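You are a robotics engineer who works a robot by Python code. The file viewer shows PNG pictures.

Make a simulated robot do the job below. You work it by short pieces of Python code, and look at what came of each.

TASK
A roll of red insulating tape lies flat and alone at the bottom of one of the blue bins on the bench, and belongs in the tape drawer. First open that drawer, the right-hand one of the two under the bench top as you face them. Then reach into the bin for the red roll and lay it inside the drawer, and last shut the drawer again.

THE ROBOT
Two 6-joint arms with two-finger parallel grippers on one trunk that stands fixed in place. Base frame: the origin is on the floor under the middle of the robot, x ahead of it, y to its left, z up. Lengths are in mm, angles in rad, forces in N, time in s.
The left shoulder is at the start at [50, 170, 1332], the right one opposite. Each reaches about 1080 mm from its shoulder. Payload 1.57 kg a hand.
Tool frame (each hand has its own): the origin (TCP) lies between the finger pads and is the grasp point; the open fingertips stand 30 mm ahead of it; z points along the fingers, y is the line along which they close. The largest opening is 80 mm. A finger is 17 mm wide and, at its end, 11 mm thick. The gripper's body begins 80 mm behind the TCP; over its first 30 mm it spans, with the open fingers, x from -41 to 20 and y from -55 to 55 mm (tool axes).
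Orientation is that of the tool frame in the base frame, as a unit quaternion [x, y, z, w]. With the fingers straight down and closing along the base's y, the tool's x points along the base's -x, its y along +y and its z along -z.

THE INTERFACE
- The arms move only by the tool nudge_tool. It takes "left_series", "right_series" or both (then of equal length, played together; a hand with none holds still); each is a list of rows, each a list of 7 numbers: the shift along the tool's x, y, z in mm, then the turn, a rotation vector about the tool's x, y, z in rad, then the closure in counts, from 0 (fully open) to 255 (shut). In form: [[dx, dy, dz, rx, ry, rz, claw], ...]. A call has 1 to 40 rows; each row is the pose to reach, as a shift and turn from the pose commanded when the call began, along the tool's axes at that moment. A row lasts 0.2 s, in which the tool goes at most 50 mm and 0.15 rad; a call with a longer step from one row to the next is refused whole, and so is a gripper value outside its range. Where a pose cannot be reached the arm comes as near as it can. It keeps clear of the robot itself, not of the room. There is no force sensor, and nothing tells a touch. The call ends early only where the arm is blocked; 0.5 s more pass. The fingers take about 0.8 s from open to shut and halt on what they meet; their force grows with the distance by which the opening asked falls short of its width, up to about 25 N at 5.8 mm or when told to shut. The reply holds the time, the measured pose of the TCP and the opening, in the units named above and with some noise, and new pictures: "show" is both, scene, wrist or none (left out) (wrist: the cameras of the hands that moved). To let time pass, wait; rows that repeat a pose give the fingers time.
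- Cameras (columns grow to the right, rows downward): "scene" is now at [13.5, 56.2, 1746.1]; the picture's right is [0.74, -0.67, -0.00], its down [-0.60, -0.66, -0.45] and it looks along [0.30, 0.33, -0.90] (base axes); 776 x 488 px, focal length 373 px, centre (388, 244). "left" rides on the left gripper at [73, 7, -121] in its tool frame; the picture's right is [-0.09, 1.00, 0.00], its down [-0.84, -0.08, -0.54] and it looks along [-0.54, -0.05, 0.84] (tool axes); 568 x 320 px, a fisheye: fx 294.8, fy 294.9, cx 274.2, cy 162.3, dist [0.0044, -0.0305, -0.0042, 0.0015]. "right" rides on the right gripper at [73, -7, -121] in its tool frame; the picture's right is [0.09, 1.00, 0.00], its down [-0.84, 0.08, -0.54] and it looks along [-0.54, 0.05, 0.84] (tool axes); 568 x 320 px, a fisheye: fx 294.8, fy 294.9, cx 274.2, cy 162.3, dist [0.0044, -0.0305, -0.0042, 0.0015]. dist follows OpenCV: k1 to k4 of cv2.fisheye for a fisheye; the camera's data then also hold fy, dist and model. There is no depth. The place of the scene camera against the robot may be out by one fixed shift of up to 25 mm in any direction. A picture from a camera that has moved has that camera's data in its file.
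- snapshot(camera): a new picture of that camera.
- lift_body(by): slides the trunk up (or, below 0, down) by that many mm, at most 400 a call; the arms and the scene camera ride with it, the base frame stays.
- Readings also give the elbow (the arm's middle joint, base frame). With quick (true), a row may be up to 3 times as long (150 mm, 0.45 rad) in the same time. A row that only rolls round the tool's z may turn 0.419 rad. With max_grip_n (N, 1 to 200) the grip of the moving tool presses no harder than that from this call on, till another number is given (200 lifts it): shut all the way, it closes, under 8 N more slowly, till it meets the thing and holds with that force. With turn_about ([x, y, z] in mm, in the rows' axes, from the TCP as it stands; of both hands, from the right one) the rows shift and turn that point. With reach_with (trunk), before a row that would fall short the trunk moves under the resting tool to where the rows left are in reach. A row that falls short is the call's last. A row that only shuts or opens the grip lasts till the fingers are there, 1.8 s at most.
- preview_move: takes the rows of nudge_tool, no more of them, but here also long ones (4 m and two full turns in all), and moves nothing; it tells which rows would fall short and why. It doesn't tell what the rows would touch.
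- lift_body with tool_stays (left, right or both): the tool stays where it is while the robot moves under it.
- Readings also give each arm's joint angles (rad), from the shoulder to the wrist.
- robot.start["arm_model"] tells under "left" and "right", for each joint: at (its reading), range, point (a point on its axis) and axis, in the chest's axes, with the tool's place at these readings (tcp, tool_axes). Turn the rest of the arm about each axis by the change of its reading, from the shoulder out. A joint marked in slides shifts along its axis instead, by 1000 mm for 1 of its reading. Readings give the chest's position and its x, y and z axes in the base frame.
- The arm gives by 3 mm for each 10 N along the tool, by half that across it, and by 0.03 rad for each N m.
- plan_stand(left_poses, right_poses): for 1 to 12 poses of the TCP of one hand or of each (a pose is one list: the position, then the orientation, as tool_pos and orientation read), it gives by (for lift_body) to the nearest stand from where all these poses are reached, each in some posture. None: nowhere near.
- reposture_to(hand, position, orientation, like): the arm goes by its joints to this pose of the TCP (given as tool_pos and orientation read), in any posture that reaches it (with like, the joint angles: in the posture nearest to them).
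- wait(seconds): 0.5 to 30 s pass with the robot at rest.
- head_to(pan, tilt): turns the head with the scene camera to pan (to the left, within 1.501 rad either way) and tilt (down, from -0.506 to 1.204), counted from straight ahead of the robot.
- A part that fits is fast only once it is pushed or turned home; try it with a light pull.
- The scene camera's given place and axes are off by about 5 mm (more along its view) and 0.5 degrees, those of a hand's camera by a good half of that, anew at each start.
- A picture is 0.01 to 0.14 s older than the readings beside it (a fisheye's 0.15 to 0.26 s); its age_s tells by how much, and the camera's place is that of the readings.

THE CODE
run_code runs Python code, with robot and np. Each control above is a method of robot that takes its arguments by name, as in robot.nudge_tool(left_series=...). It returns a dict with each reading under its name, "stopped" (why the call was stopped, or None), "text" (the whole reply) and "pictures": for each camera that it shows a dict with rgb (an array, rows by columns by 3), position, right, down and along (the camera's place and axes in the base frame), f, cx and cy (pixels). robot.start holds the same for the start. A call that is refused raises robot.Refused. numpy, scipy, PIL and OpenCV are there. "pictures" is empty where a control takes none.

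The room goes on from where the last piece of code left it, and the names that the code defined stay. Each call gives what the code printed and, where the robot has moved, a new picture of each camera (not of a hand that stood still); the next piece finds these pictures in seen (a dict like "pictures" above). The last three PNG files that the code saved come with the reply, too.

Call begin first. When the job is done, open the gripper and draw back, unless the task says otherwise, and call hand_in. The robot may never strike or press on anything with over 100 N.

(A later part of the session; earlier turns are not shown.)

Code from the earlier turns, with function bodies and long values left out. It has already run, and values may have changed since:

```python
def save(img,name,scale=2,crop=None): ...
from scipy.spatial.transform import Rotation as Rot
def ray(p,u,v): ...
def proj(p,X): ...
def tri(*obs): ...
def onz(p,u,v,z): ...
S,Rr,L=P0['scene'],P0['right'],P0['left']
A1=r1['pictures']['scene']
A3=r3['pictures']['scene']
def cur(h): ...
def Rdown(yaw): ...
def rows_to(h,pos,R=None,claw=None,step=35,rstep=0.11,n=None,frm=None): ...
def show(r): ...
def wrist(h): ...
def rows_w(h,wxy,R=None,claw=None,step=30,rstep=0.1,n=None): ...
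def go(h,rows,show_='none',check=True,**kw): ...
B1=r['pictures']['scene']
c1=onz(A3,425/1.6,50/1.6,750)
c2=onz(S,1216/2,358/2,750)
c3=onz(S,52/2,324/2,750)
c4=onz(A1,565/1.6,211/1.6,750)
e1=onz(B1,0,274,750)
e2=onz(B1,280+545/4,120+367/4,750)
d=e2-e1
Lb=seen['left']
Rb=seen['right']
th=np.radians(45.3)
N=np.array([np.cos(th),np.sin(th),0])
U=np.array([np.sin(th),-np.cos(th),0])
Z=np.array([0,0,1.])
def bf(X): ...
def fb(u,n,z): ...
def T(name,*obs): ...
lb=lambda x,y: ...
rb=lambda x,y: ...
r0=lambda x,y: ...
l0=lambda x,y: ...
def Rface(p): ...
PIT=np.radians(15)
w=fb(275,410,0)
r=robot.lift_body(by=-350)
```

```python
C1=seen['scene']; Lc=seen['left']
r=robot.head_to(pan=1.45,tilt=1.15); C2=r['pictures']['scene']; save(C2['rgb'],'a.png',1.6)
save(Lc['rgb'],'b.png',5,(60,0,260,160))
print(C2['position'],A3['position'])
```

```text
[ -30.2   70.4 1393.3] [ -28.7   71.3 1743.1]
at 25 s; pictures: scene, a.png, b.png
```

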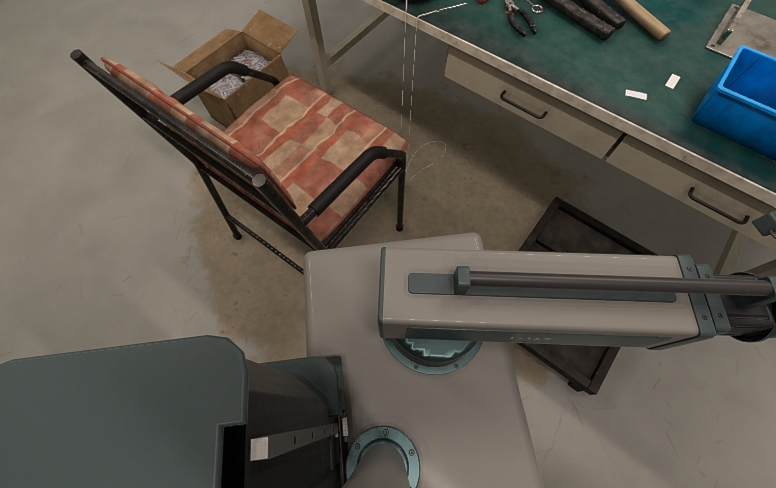

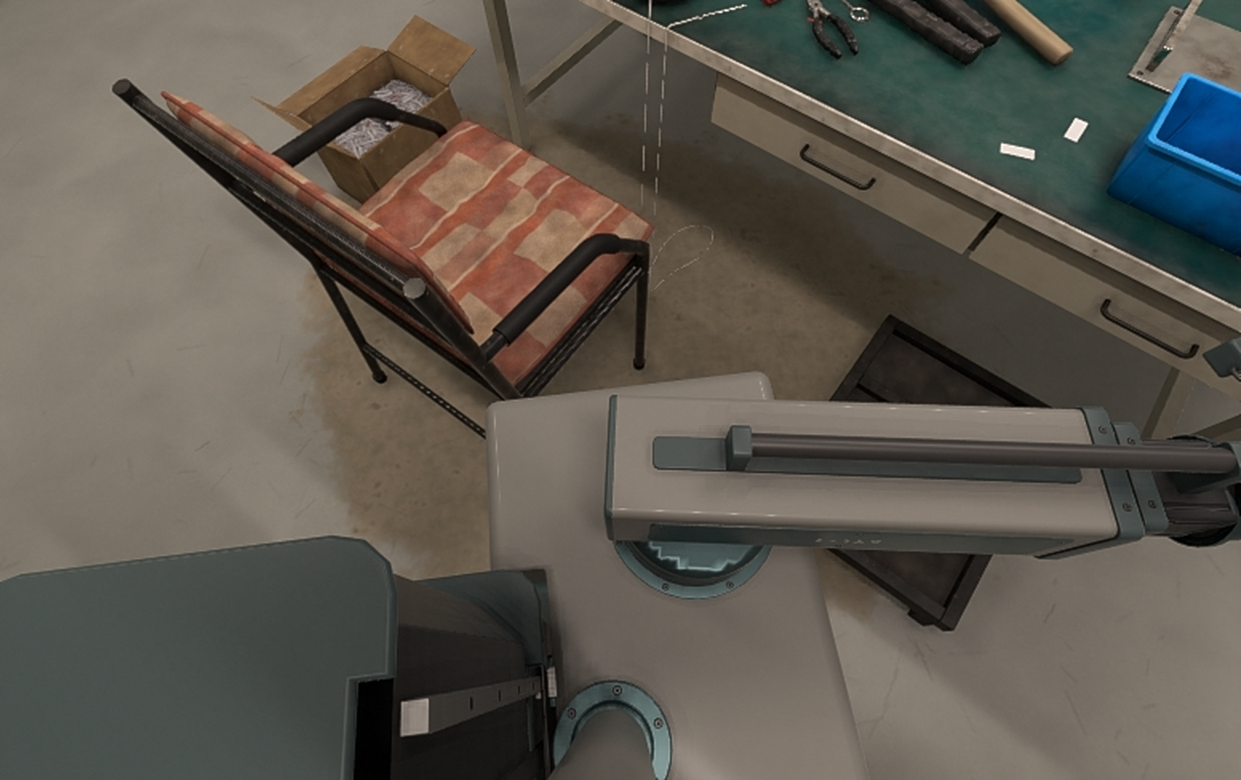

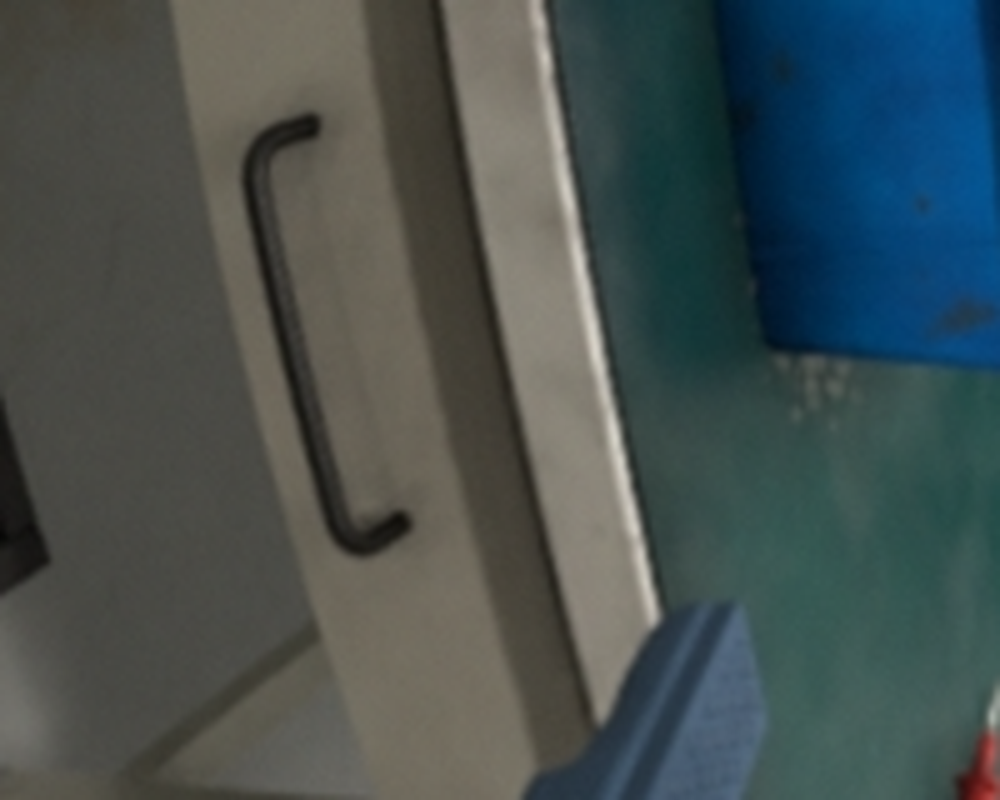

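```python
T('post',(C2,259,181),(C1,24,456))
T('arm front',(C2,378,151),(A3,610/1.6,347/1.6),(C1,156,309))
T('arm rear',(C2,312,211),(C1,131,415))
T('far post',(C2,77,55),(A3,271/1.6,258/1.6))
lc=lambda x,y:(Lc,60+x/5-.4,y/5-.4)
T('h base R',lb(335,675),rb(578,499),r0(1033,273),l0(917,80),lc(405,521))
T('h base L',lb(494,480),rb(688,354),r0(1135,203),lc(314,125))
```

```text
post [-198.7  435.6  877.8] bench [-447.7  169.9  877.8] err [1.6 1.6]
arm front [ 14.7 668.3 624.9] bench [-459.7  485.3  624.9] err [3.6 4.7 8.1]
arm rear [-155.6  515.8  628.6] bench [-473.5  257.2  628.6] err [0.2 0.2]
far post [-574.3  796.6  862.8] bench [-968.5  162.3  862.8] err [0.5 0.5]
h base R [800.5 348.  669.8] bench [324.2 810.4 669.8] err [2.9 3.9 3.3 1.2 4.3]
h base L [714.5 430.  673.7] bench [205.4 808.3 673.7] err [3.1 4.3 2.  4.2]
at 25 s; pictures: none, as the robot has not moved
```

```python
r=robot.lift_body(by=-245); show(r); print(bf(cur('left')[0]))
r=robot.head_to(pan=0.6,tilt=0.75)
r=go('left',rows_to('left',fb(268,690,cur('left')[0][2]),claw=0),'both'); print(bf(cur('left')[0]))
Ld=robot.snapshot(camera='left')['pictures']['left']; save(Ld['rgb'],'a.png',2.5)
```

```text
t 27.8 stopped None
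left [633.1, 248.4, 680.2] [0.3, 0.733, 0.563, 0.236] 79.9 [-0.164, 0.0, 0.002, 0.035, -1.258, -0.972, -0.171]
right [448.8, -290.6, 515.5] [0.146, 0.989, 0.003, 0.0] 80.3 [0.297, 0.0, 0.014, 0.002, 0.005, -1.571, -0.005]
chest [0.3, -0.4, 735.1]
[275.3 621.9 680.2]
t 30.2 stopped None
left [675.3, 301.8, 679.6] [0.3, 0.734, 0.562, 0.235] 79.9 [-0.038, 0.0, 0.021, 0.054, -1.22, -0.853, -0.227]
right [448.8, -290.7, 515.8] [0.146, 0.989, 0.003, 0.0] 80.3 [0.297, 0.0, 0.014, 0.002, 0.005, -1.571, -0.005]
chest [0.4, -0.3, 735.4]
[267.7 689.5 679.6]
at 30 s; pictures: scene, right, left, a.png
```

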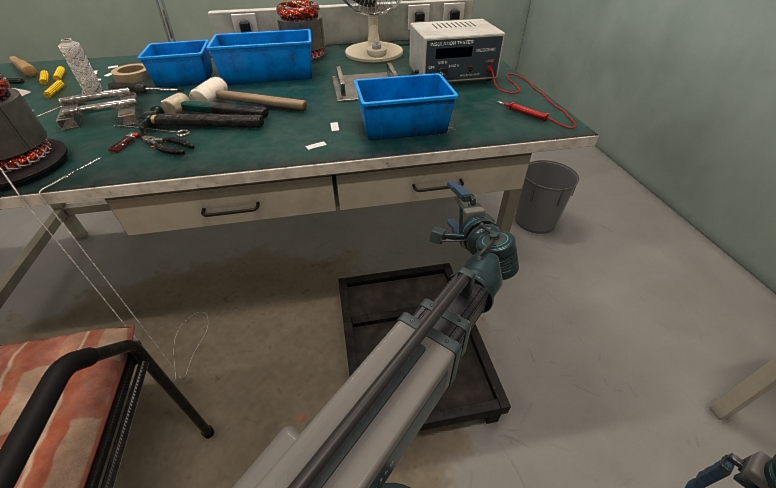

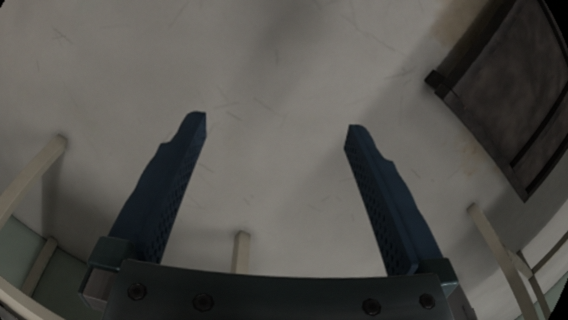

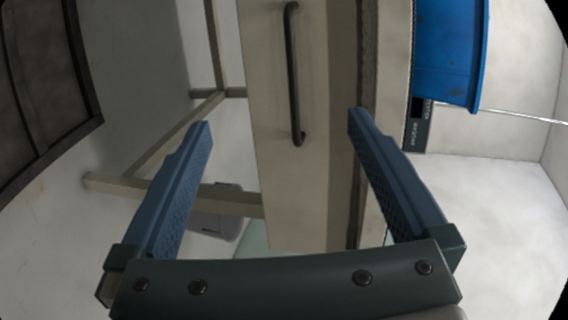

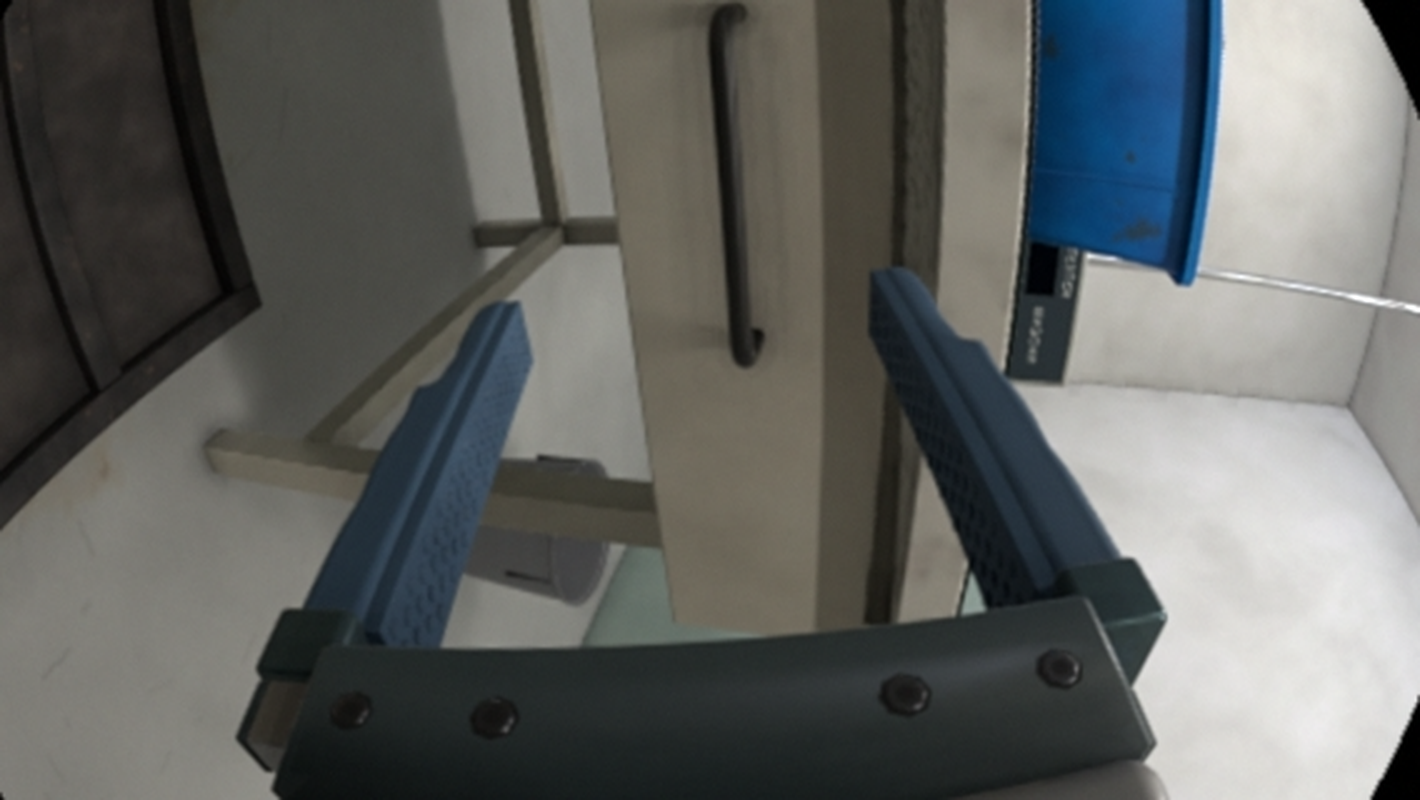

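```python
ld=lambda x,y:(Ld,x/2.5-.3,y/2.5-.3)
T('base R',lc(405,521),ld(754,338))
T('base L',lc(314,125),ld(736,13))
def plane(o1,o2):
    o,d1=ray(*o1);_,d2=ray(*o2);n=np.cross(d1,d2);return o,n/np.linalg.norm(n)
def lineU(*pls,u=265):
    # line along U: solve n,z at given u
    A=[];b=[]
    for o,n in pls: A.append([n@N,n@Z]); b.append(n@o-u*(n@U))
    return np.linalg.lstsq(np.array(A),np.array(b),rcond=None)[0]
print('bar',lineU(plane(lc(260,215),lc(330,490)),plane(ld(722,70),ld(739,310))))
print('face bottom',lineU(plane(lc(185,60),lc(310,580)),plane(ld(596,40),ld(650,460))))
print('edge top',lineU(plane(lc(555,80),lc(655,560)),plane(ld(1033,40),ld(1012,330))))
print('edge bottom',lineU(plane(lc(445,50),lc(570,640)),plane(ld(945,40),ld(938,260))))
print(bf(Lc['position']),bf(Ld['position']))
p,R=cur('left')
for y in (-40,40): print(proj(Ld,p+R.apply([0,y,30]))*2.5, proj(Ld,p+R.apply([8.5,y,30]))*2.5)
```

```text
base R [810.5 352.2 666. ] bench [328.4 820.5 666. ] err [1.3 1.3]
base L [723.8 436.5 666.8] bench [207.4 819.3 666.8] err [1.6 1.6]
bar [791.3 667.4]
face bottom [820.2 617.2]
edge top [804.8 760.1]
edge bottom [799.6 732.3]
[202.2 507.4 962.6] [194.4 575.6 716.4]
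[514.3 334. ] [507. 301.]
[860.7 306. ] [861.4 271.7]
at 30 s; pictures: none, as the robot has not moved
```

```python
r=robot.lift_body(by=-8.5); show(r); print(bf(cur('left')[0]))
z=cur('left')[0][2]
r=go('left',rows_to('left',fb(268,745,z),claw=140,step=20)+[], 'none'); print(bf(cur('left')[0]))
Le=robot.snapshot(camera='left')['pictures']['left']; save(Le['rgb'],'a.png',2.5)
for u in (220,268,315): print(proj(Le,fb(u,791.3,667.4))*2.5)
```

```text
t 30.9 stopped None
left [675.0, 301.8, 669.9] [0.3, 0.733, 0.563, 0.235] 79.9 [-0.038, 0.0, 0.021, 0.054, -1.223, -0.853, -0.225]
right [449.0, -291.4, 507.5] [0.146, 0.989, 0.003, 0.0] 80.3 [0.297, 0.0, 0.014, 0.002, 0.005, -1.571, -0.005]
chest [0.4, 0.0, 727.2]
[267.5 689.3 669.9]
t 32.3 stopped None
left [715.2, 340.7, 671.5] [0.3, 0.734, 0.562, 0.234] 36.4 [0.04, 0.0, 0.042, 0.073, -1.196, -0.784, -0.265]
right [449.0, -291.4, 507.6] [0.146, 0.989, 0.003, 0.0] 80.3 [0.297, 0.0, 0.014, 0.002, 0.005, -1.571, -0.005]
chest [0.5, 0.0, 727.3]
[268.7 745.2 671.5]
[702.7  97.8]
[718.4 291.4]
[729.4 445.7]
at 32 s; pictures: scene, right, left, a.png
```

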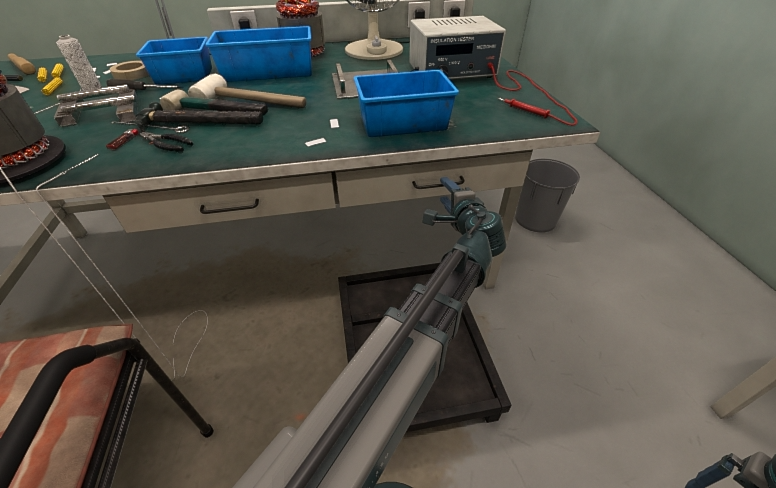

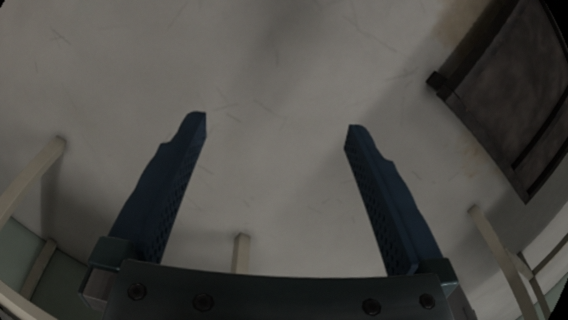

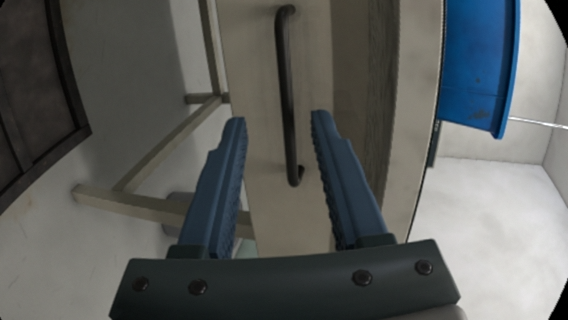

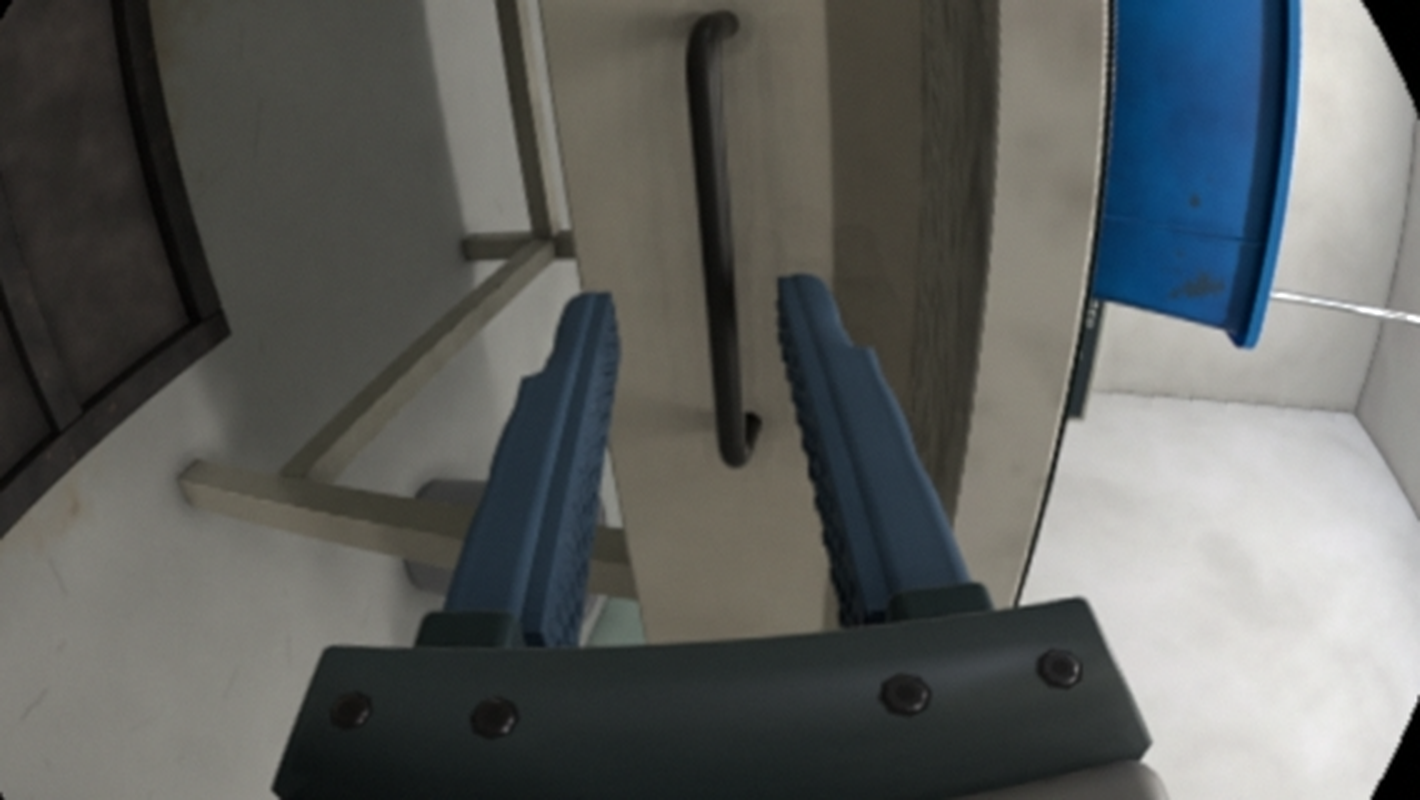

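```python
z=cur('left')[0][2]
r=go('left',rows_to('left',fb(268,779,z),step=10)); print(bf(cur('left')[0]))
Lf=robot.snapshot(camera='left')['pictures']['left']; save(Lf['rgb'],'a.png',2.5)
r=go('left',[[0,0,0,0,0,0,255]]*3); print(bf(cur('left')[0]))
Lg=robot.snapshot(camera='left')['pictures']['left']; save(Lg['rgb'],'b.png',2.5)
```

```text
t 33.4 stopped None
left [736.3, 362.9, 670.2] [0.301, 0.734, 0.562, 0.234] 36.0 [0.08, 0.0, 0.052, 0.086, -1.182, -0.744, -0.286]
right [448.8, -291.7, 507.5] [0.146, 0.989, 0.003, 0.0] 80.3 [0.297, 0.0, 0.014, 0.002, 0.005, -1.571, -0.007]
chest [0.4, -0.2, 727.3]
[268.1 775.9 670.2]
t 34.8 stopped None
left [738.6, 364.2, 667.8] [0.302, 0.736, 0.559, 0.233] 7.8 [0.082, 0.0, 0.054, 0.086, -1.169, -0.744, -0.295]
right [449.2, -291.3, 507.2] [0.146, 0.989, 0.003, 0.0] 80.3 [0.297, 0.0, 0.014, 0.002, 0.005, -1.569, -0.007]
chest [0.3, 0.5, 726.7]
[268.8 778.4 667.8]
at 35 s; pictures: scene, left, a.png, b.png
```

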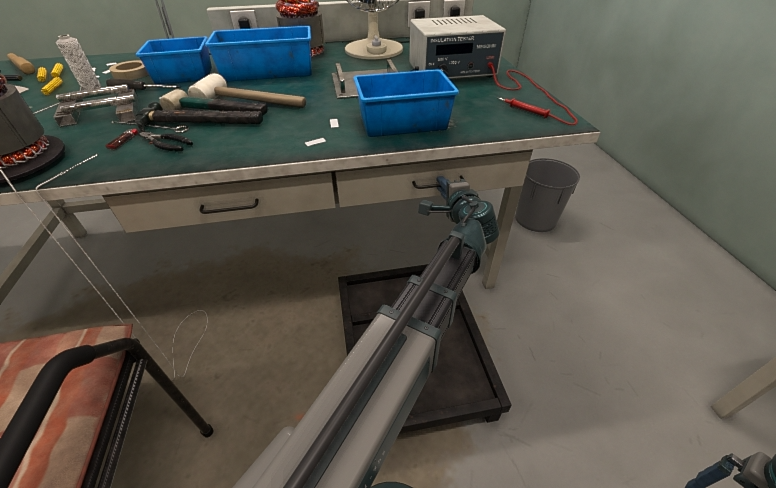

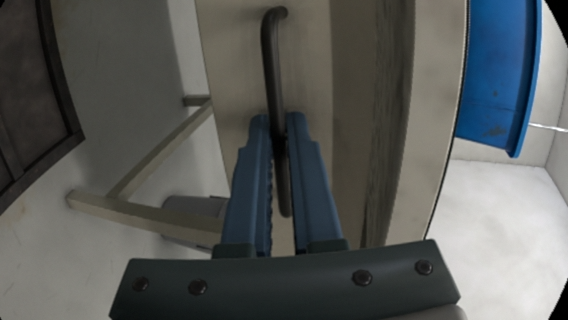

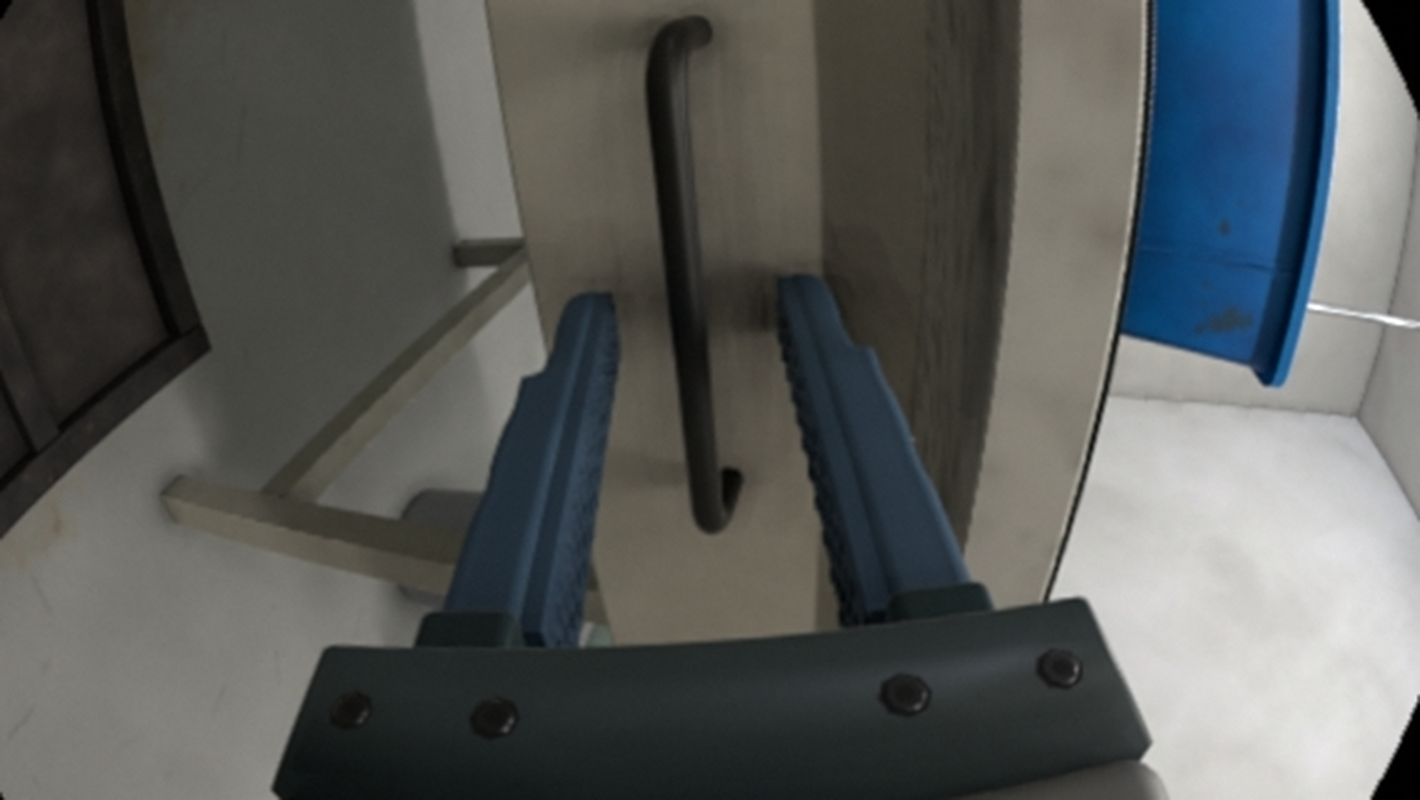

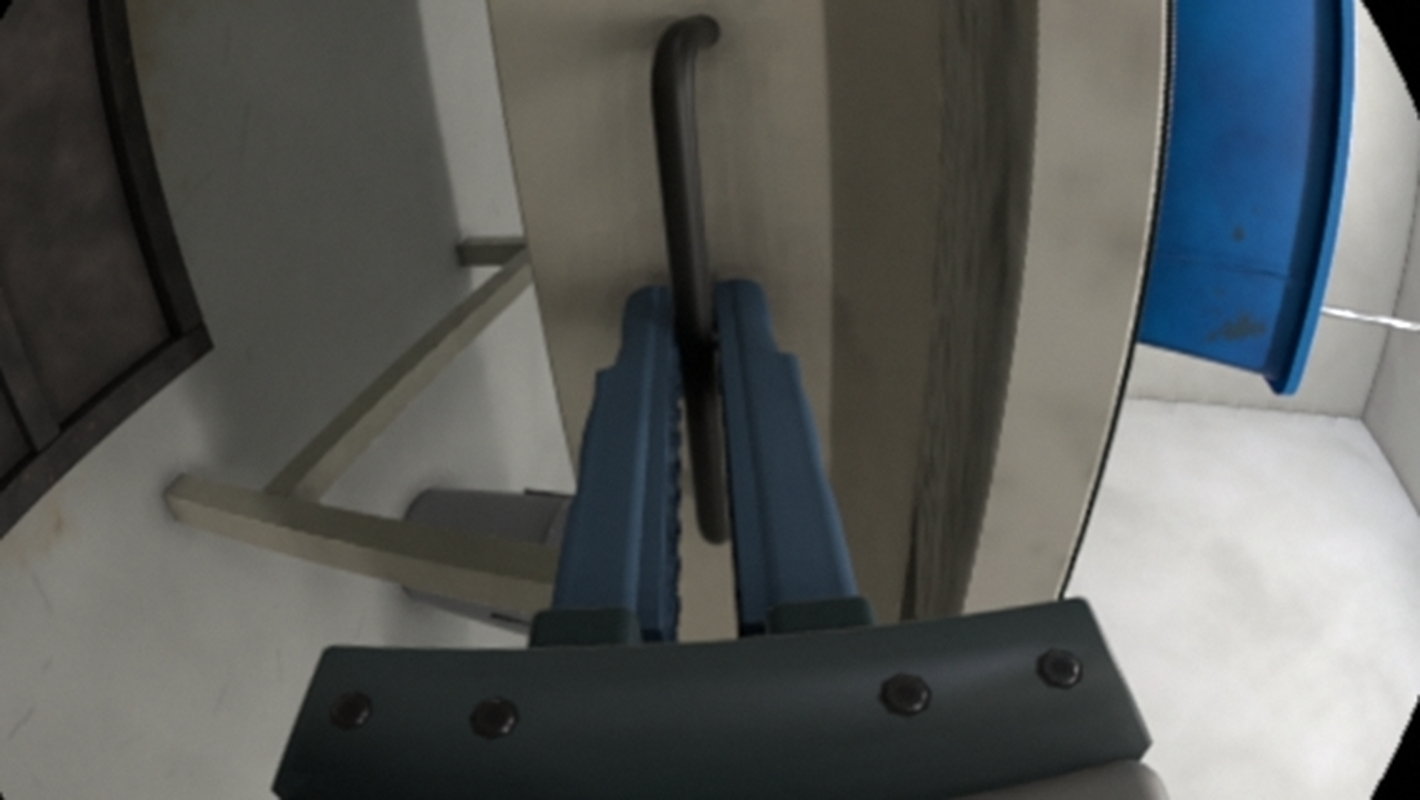

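```python
def rel(R,d,claw,step=10):
    d=np.array(d,float); n=int(max(1,np.ceil(np.linalg.norm(d)/step))); v=R.inv().apply(d)
    return [list(map(float,np.r_[v*i/n,0,0,0]))+[claw] for i in range(1,n+1)]
r=go('left',rel(Rface(PIT),-40*N,255,step=6)); print(bf(cur('left')[0]))
Lg=robot.snapshot(camera='left')['pictures']['left']; save(Lg['rgb'],'b.png',2.5)
```

```text
t 36.7 stopped None
left [713.5, 339.0, 666.8] [0.302, 0.735, 0.56, 0.234] 7.8 [0.037, 0.0, 0.04, 0.072, -1.19, -0.787, -0.269]
right [449.6, -291.3, 506.2] [0.146, 0.989, 0.002, 0.0] 80.3 [0.297, 0.0, 0.014, 0.002, 0.005, -1.569, -0.007]
chest [0.6, 0.7, 726.7]
[268.7 742.8 666.8]
at 37 s; pictures: scene, left, b.png
```

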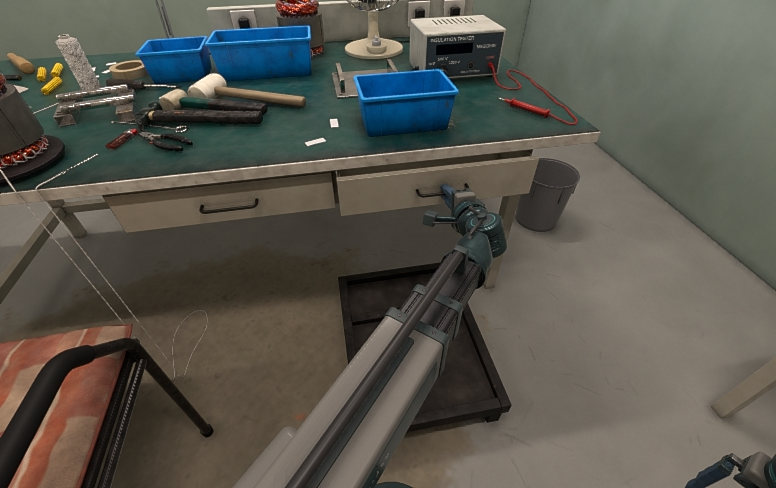

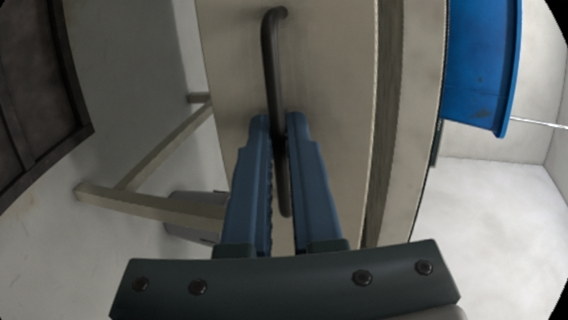

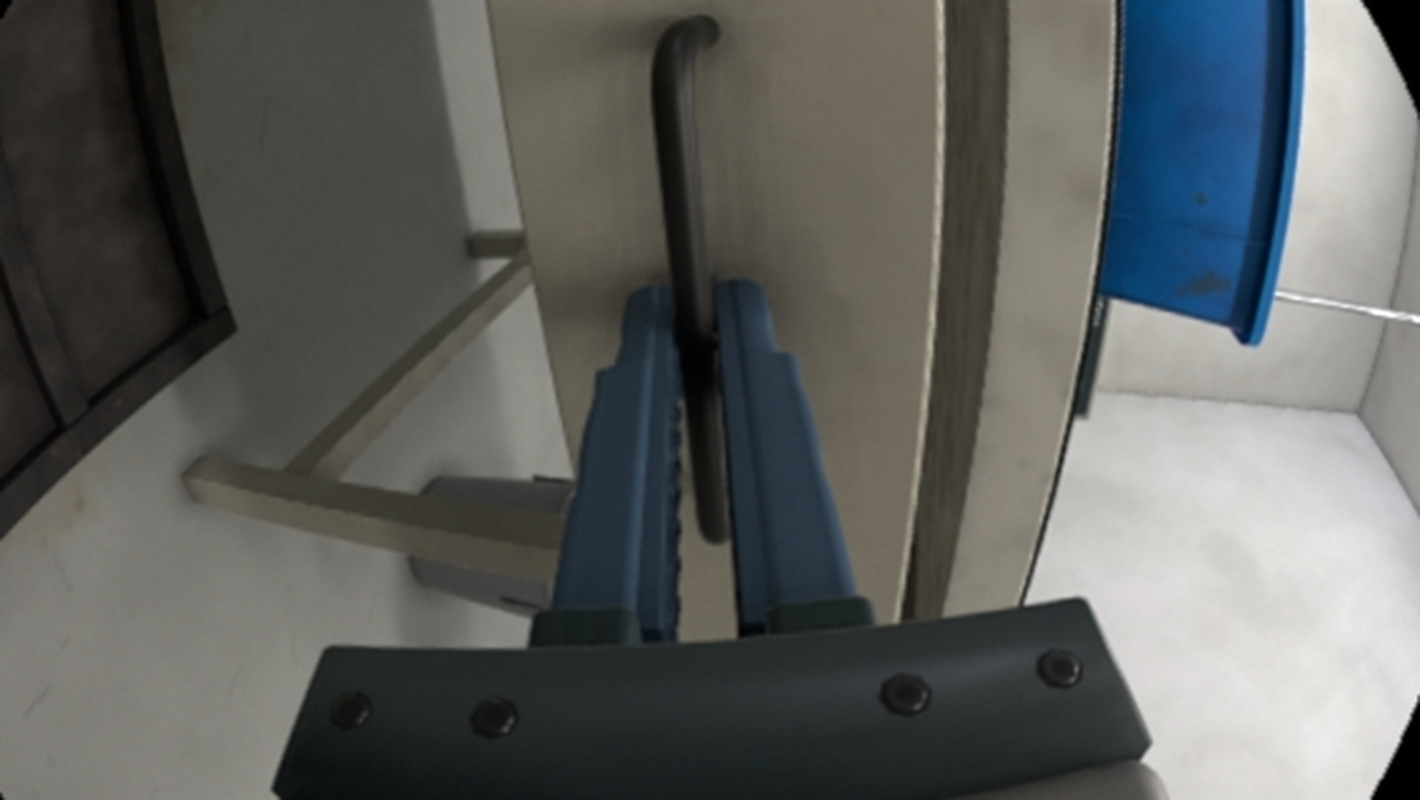

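```python
r=go('left',rel(Rface(PIT),-110*N,255,step=8)); print(bf(cur('left')[0]))
```

```text
t 40.0 stopped None
left [635.5, 261.2, 668.4] [0.301, 0.737, 0.559, 0.232] 7.8 [-0.136, 0.0, 0.003, 0.035, -1.239, -0.951, -0.192]
right [449.6, -291.3, 506.4] [0.146, 0.989, 0.002, 0.0] 80.3 [0.297, 0.0, 0.014, 0.002, 0.005, -1.569, -0.005]
chest [0.4, 0.6, 726.8]
[268.  632.7 668.4]
at 40 s; pictures: scene, left
```

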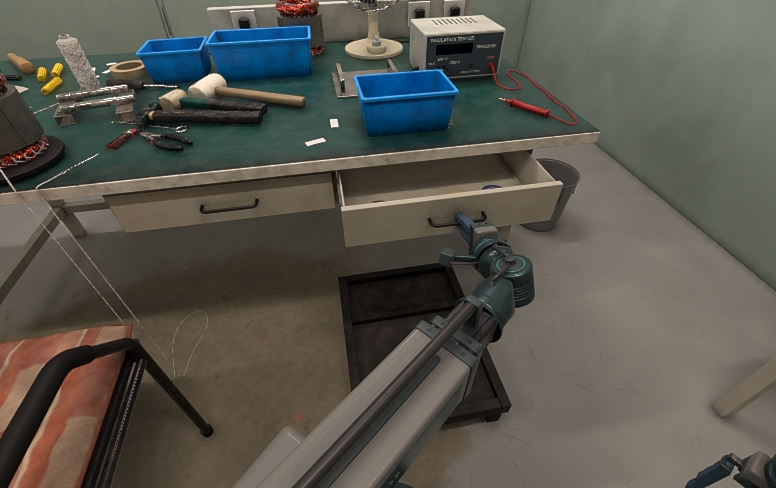

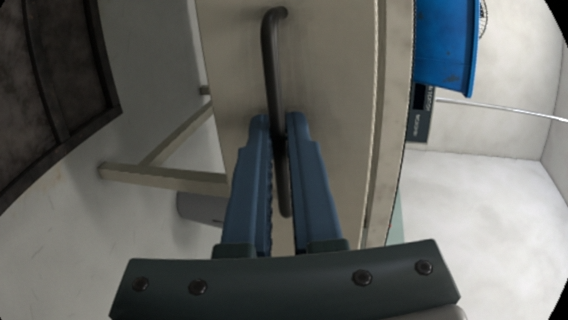

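```python
r=go('left',rel(Rface(PIT),-55*N,255,step=6)); print(bf(cur('left')[0]))
D1=robot.snapshot(camera='scene')['pictures']['scene']; save(D1['rgb'],'a.png',4,(320,120,620,320))
```

```text
t 42.4 stopped None
left [596.4, 222.1, 668.2] [0.301, 0.737, 0.559, 0.231] 7.8 [-0.244, 0.0, 0.002, 0.005, -1.26, -1.054, -0.152]
right [449.6, -291.1, 506.5] [0.146, 0.989, 0.002, 0.0] 80.3 [0.297, 0.0, 0.014, 0.002, 0.005, -1.569, -0.005]
chest [0.2, 0.7, 726.8]
[267.7 577.4 668.2]
at 42 s; pictures: scene, left, a.png
```

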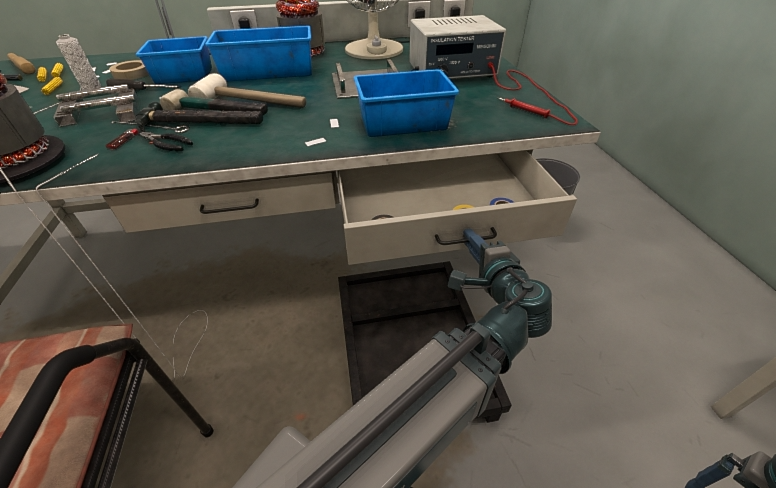

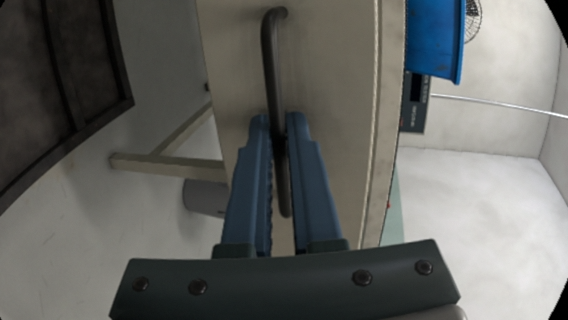

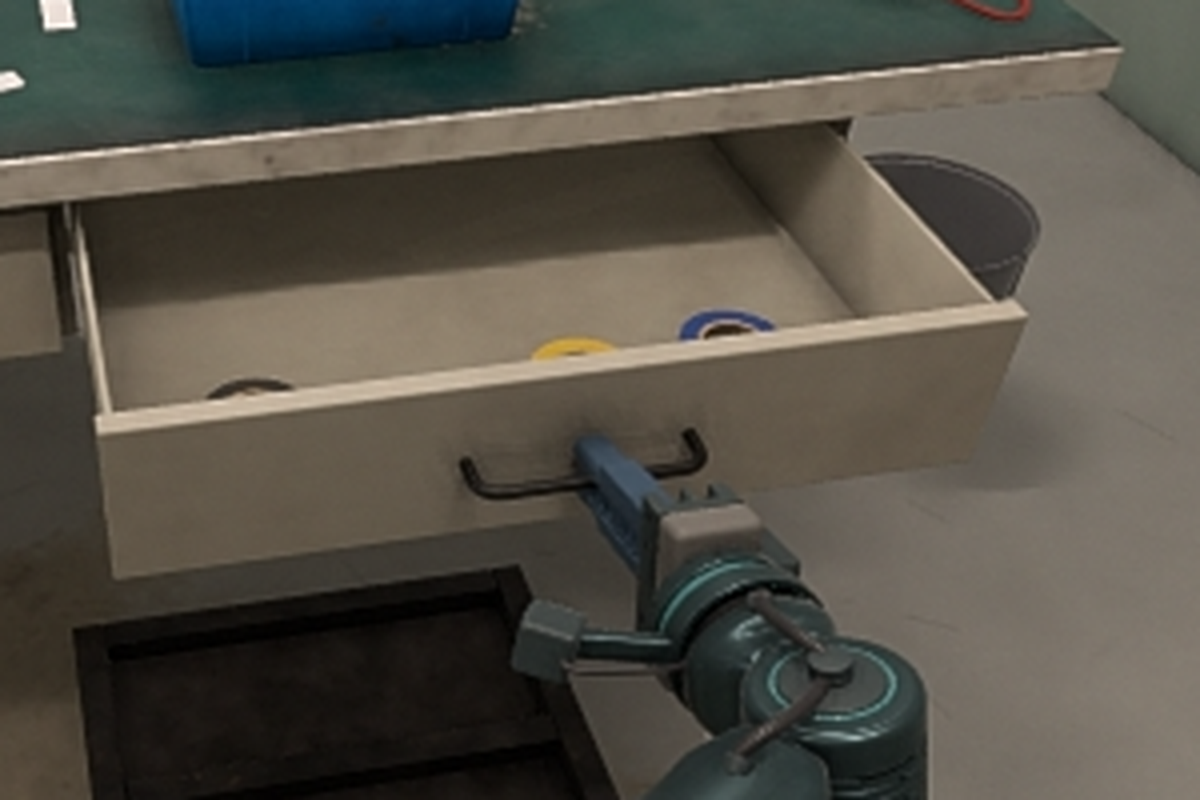

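```python
r=go('left',[[0,0,0,0,0,0,140]]*3); print(bf(cur('left')[0]))
rows=rel(Rface(PIT),-42*N+25*U,140,step=10)
r=go('left',rows); print(bf(cur('left')[0]))
```

```text
t 44.0 stopped None
left [595.8, 219.7, 669.5] [0.3, 0.734, 0.563, 0.233] 35.6 [-0.251, 0.0, 0.002, 0.005, -1.271, -1.059, -0.145]
right [449.0, -290.9, 506.9] [0.146, 0.989, 0.003, 0.0] 80.3 [0.297, 0.0, 0.014, 0.002, 0.005, -1.571, -0.005]
chest [-0.7, -0.1, 727.6]
[269.  575.2 669.5]
t 45.3 stopped None
left [580.2, 173.1, 670.5] [0.3, 0.734, 0.563, 0.234] 35.6 [-0.372, 0.0, 0.003, 0.007, -1.288, -1.175, -0.106]
right [449.0, -290.9, 506.9] [0.146, 0.989, 0.003, 0.0] 80.3 [0.297, 0.0, 0.014, 0.002, 0.005, -1.571, -0.005]
chest [-0.7, -0.1, 727.6]
[290.6 531.1 670.5]
at 45 s; pictures: scene, left
```

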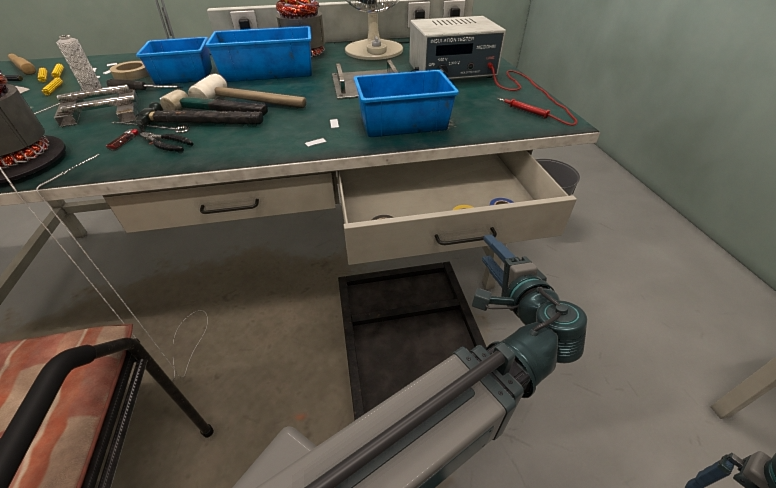

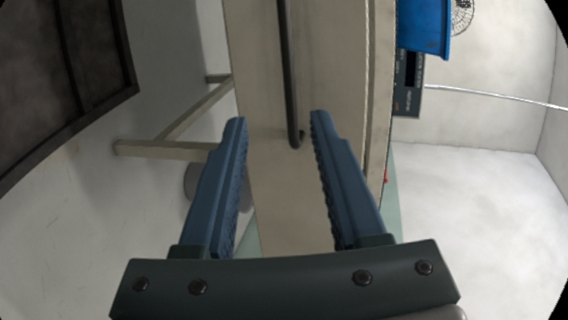

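```python
r=robot.lift_body(by=400); show(r)
r=go('left',rows_w('left',fb(260,560,0)[:2],Rdown(th),claw=0)); print(bf(cur('left')[0]))
r=robot.head_to(pan=0.6,tilt=0.95); E1=r['pictures']['scene']
Lh=robot.snapshot(camera='left')['pictures']['left']; save(Lh['rgb'],'b.png',2.5)
```

```text
t 50.3 stopped None
left [582.2, 172.6, 1071.2] [0.3, 0.734, 0.563, 0.233] 35.6 [-0.37, 0.0, 0.003, 0.007, -1.286, -1.175, -0.106]
right [449.6, -291.7, 906.9] [0.146, 0.989, 0.003, 0.0] 80.3 [0.297, 0.0, 0.014, 0.002, 0.005, -1.571, -0.007]
chest [1.5, 0.1, 1127.8]
t 54.6 stopped None
left [577.6, 214.2, 905.8] [-0.382, 0.924, 0.001, -0.001] 80.0 [0.084, 0.0, 0.063, 0.066, -0.002, -1.571, 0.702]
right [449.8, -291.4, 906.8] [0.146, 0.989, 0.003, 0.0] 80.3 [0.297, 0.0, 0.014, 0.002, 0.005, -1.571, -0.005]
chest [1.7, 0.4, 1127.7]
[259.9 558.5 905.8]
at 56 s; pictures: scene, right, left, b.png
```

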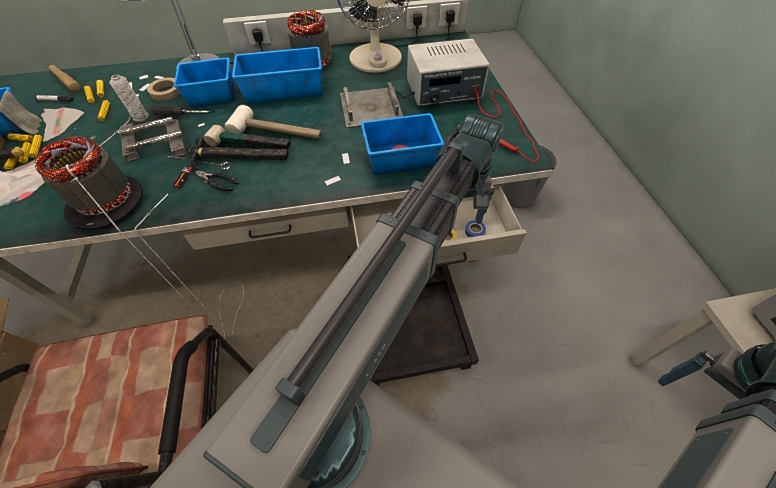

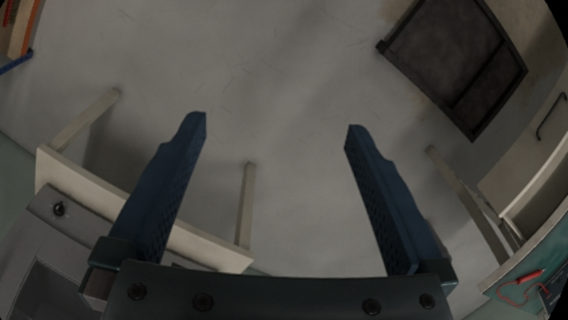

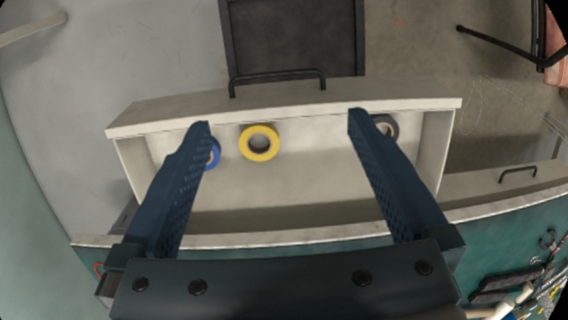

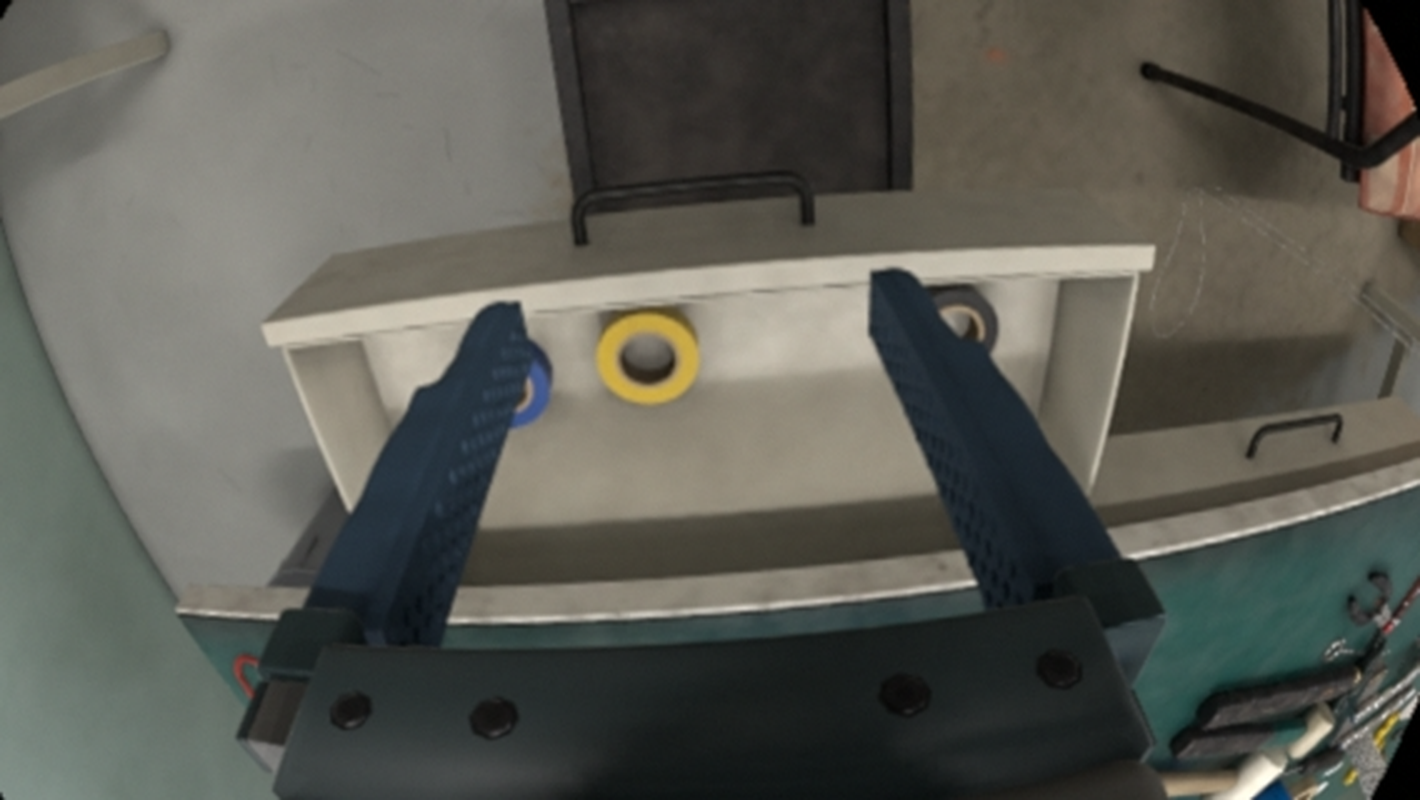

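```python
r=go('left',rows_w('left',fb(190,720,0)[:2],Rdown(th))); print(bf(cur('left')[0]))
Li=robot.snapshot(camera='left')['pictures']['left']; save(Li['rgb'],'a.png',2.5)
r=robot.lift_body(by=60); show(r)
r=go('left',rows_w('left',fb(200,880,0)[:2],Rdown(th))); print(bf(cur('left')[0]))
Lj=robot.snapshot(camera='left')['pictures']['left']; save(Lj['rgb'],'b.png',2.5)
r=go('left',rows_w('left',fb(200,970,0)[:2],Rdown(th))); print(bf(cur('left')[0]))
Lk=robot.snapshot(camera='left')['pictures']['left']; save(Lk['rgb'],'c.png',2.5)
```

```text
t 57.4 stopped None
left [642.8, 379.7, 907.2] [-0.386, 0.923, -0.001, -0.002] 80.0 [0.342, 0.0, 0.112, 0.115, 0.002, -1.573, 0.45]
right [449.9, -291.3, 906.9] [0.146, 0.989, 0.003, 0.0] 80.3 [0.297, 0.0, 0.014, 0.002, 0.005, -1.571, -0.005]
chest [1.8, 0.6, 1127.7]
[189.8 722.  907.2]
t 58.7 stopped None
left [642.7, 379.5, 965.9] [-0.386, 0.923, 0.001, -0.001] 80.0 [0.34, 0.0, 0.112, 0.115, 0.0, -1.571, 0.452]
right [450.2, -290.2, 966.3] [0.146, 0.989, 0.003, 0.0] 80.3 [0.297, 0.0, 0.014, 0.002, 0.005, -1.571, -0.007]
chest [1.1, 0.9, 1187.6]
t 60.4 stopped None
left [760.0, 484.2, 967.5] [-0.385, 0.923, -0.003, 0.002] 80.0 [0.421, 0.0, 0.185, 0.188, 0.009, -1.566, 0.372]
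right [449.9, -290.1, 966.8] [0.146, 0.989, 0.003, 0.0] 80.3 [0.298, 0.0, 0.014, 0.002, 0.005, -1.569, -0.007]
chest [1.1, 1.0, 1188.1]
[199.6 878.7 967.5]
t 61.8 stopped None
left [824.7, 550.2, 965.9] [-0.385, 0.923, 0.0, 0.0] 80.0 [0.456, 0.0, 0.229, 0.232, 0.0, -1.569, 0.335]
right [449.9, -290.0, 966.8] [0.146, 0.989, 0.003, 0.0] 80.3 [0.298, 0.0, 0.014, 0.002, 0.005, -1.569, -0.007]
chest [1.2, 1.1, 1188.1]
[199.2 971.2 965.9]
at 62 s; pictures: scene, right, left, a.png, b.png, c.png
```

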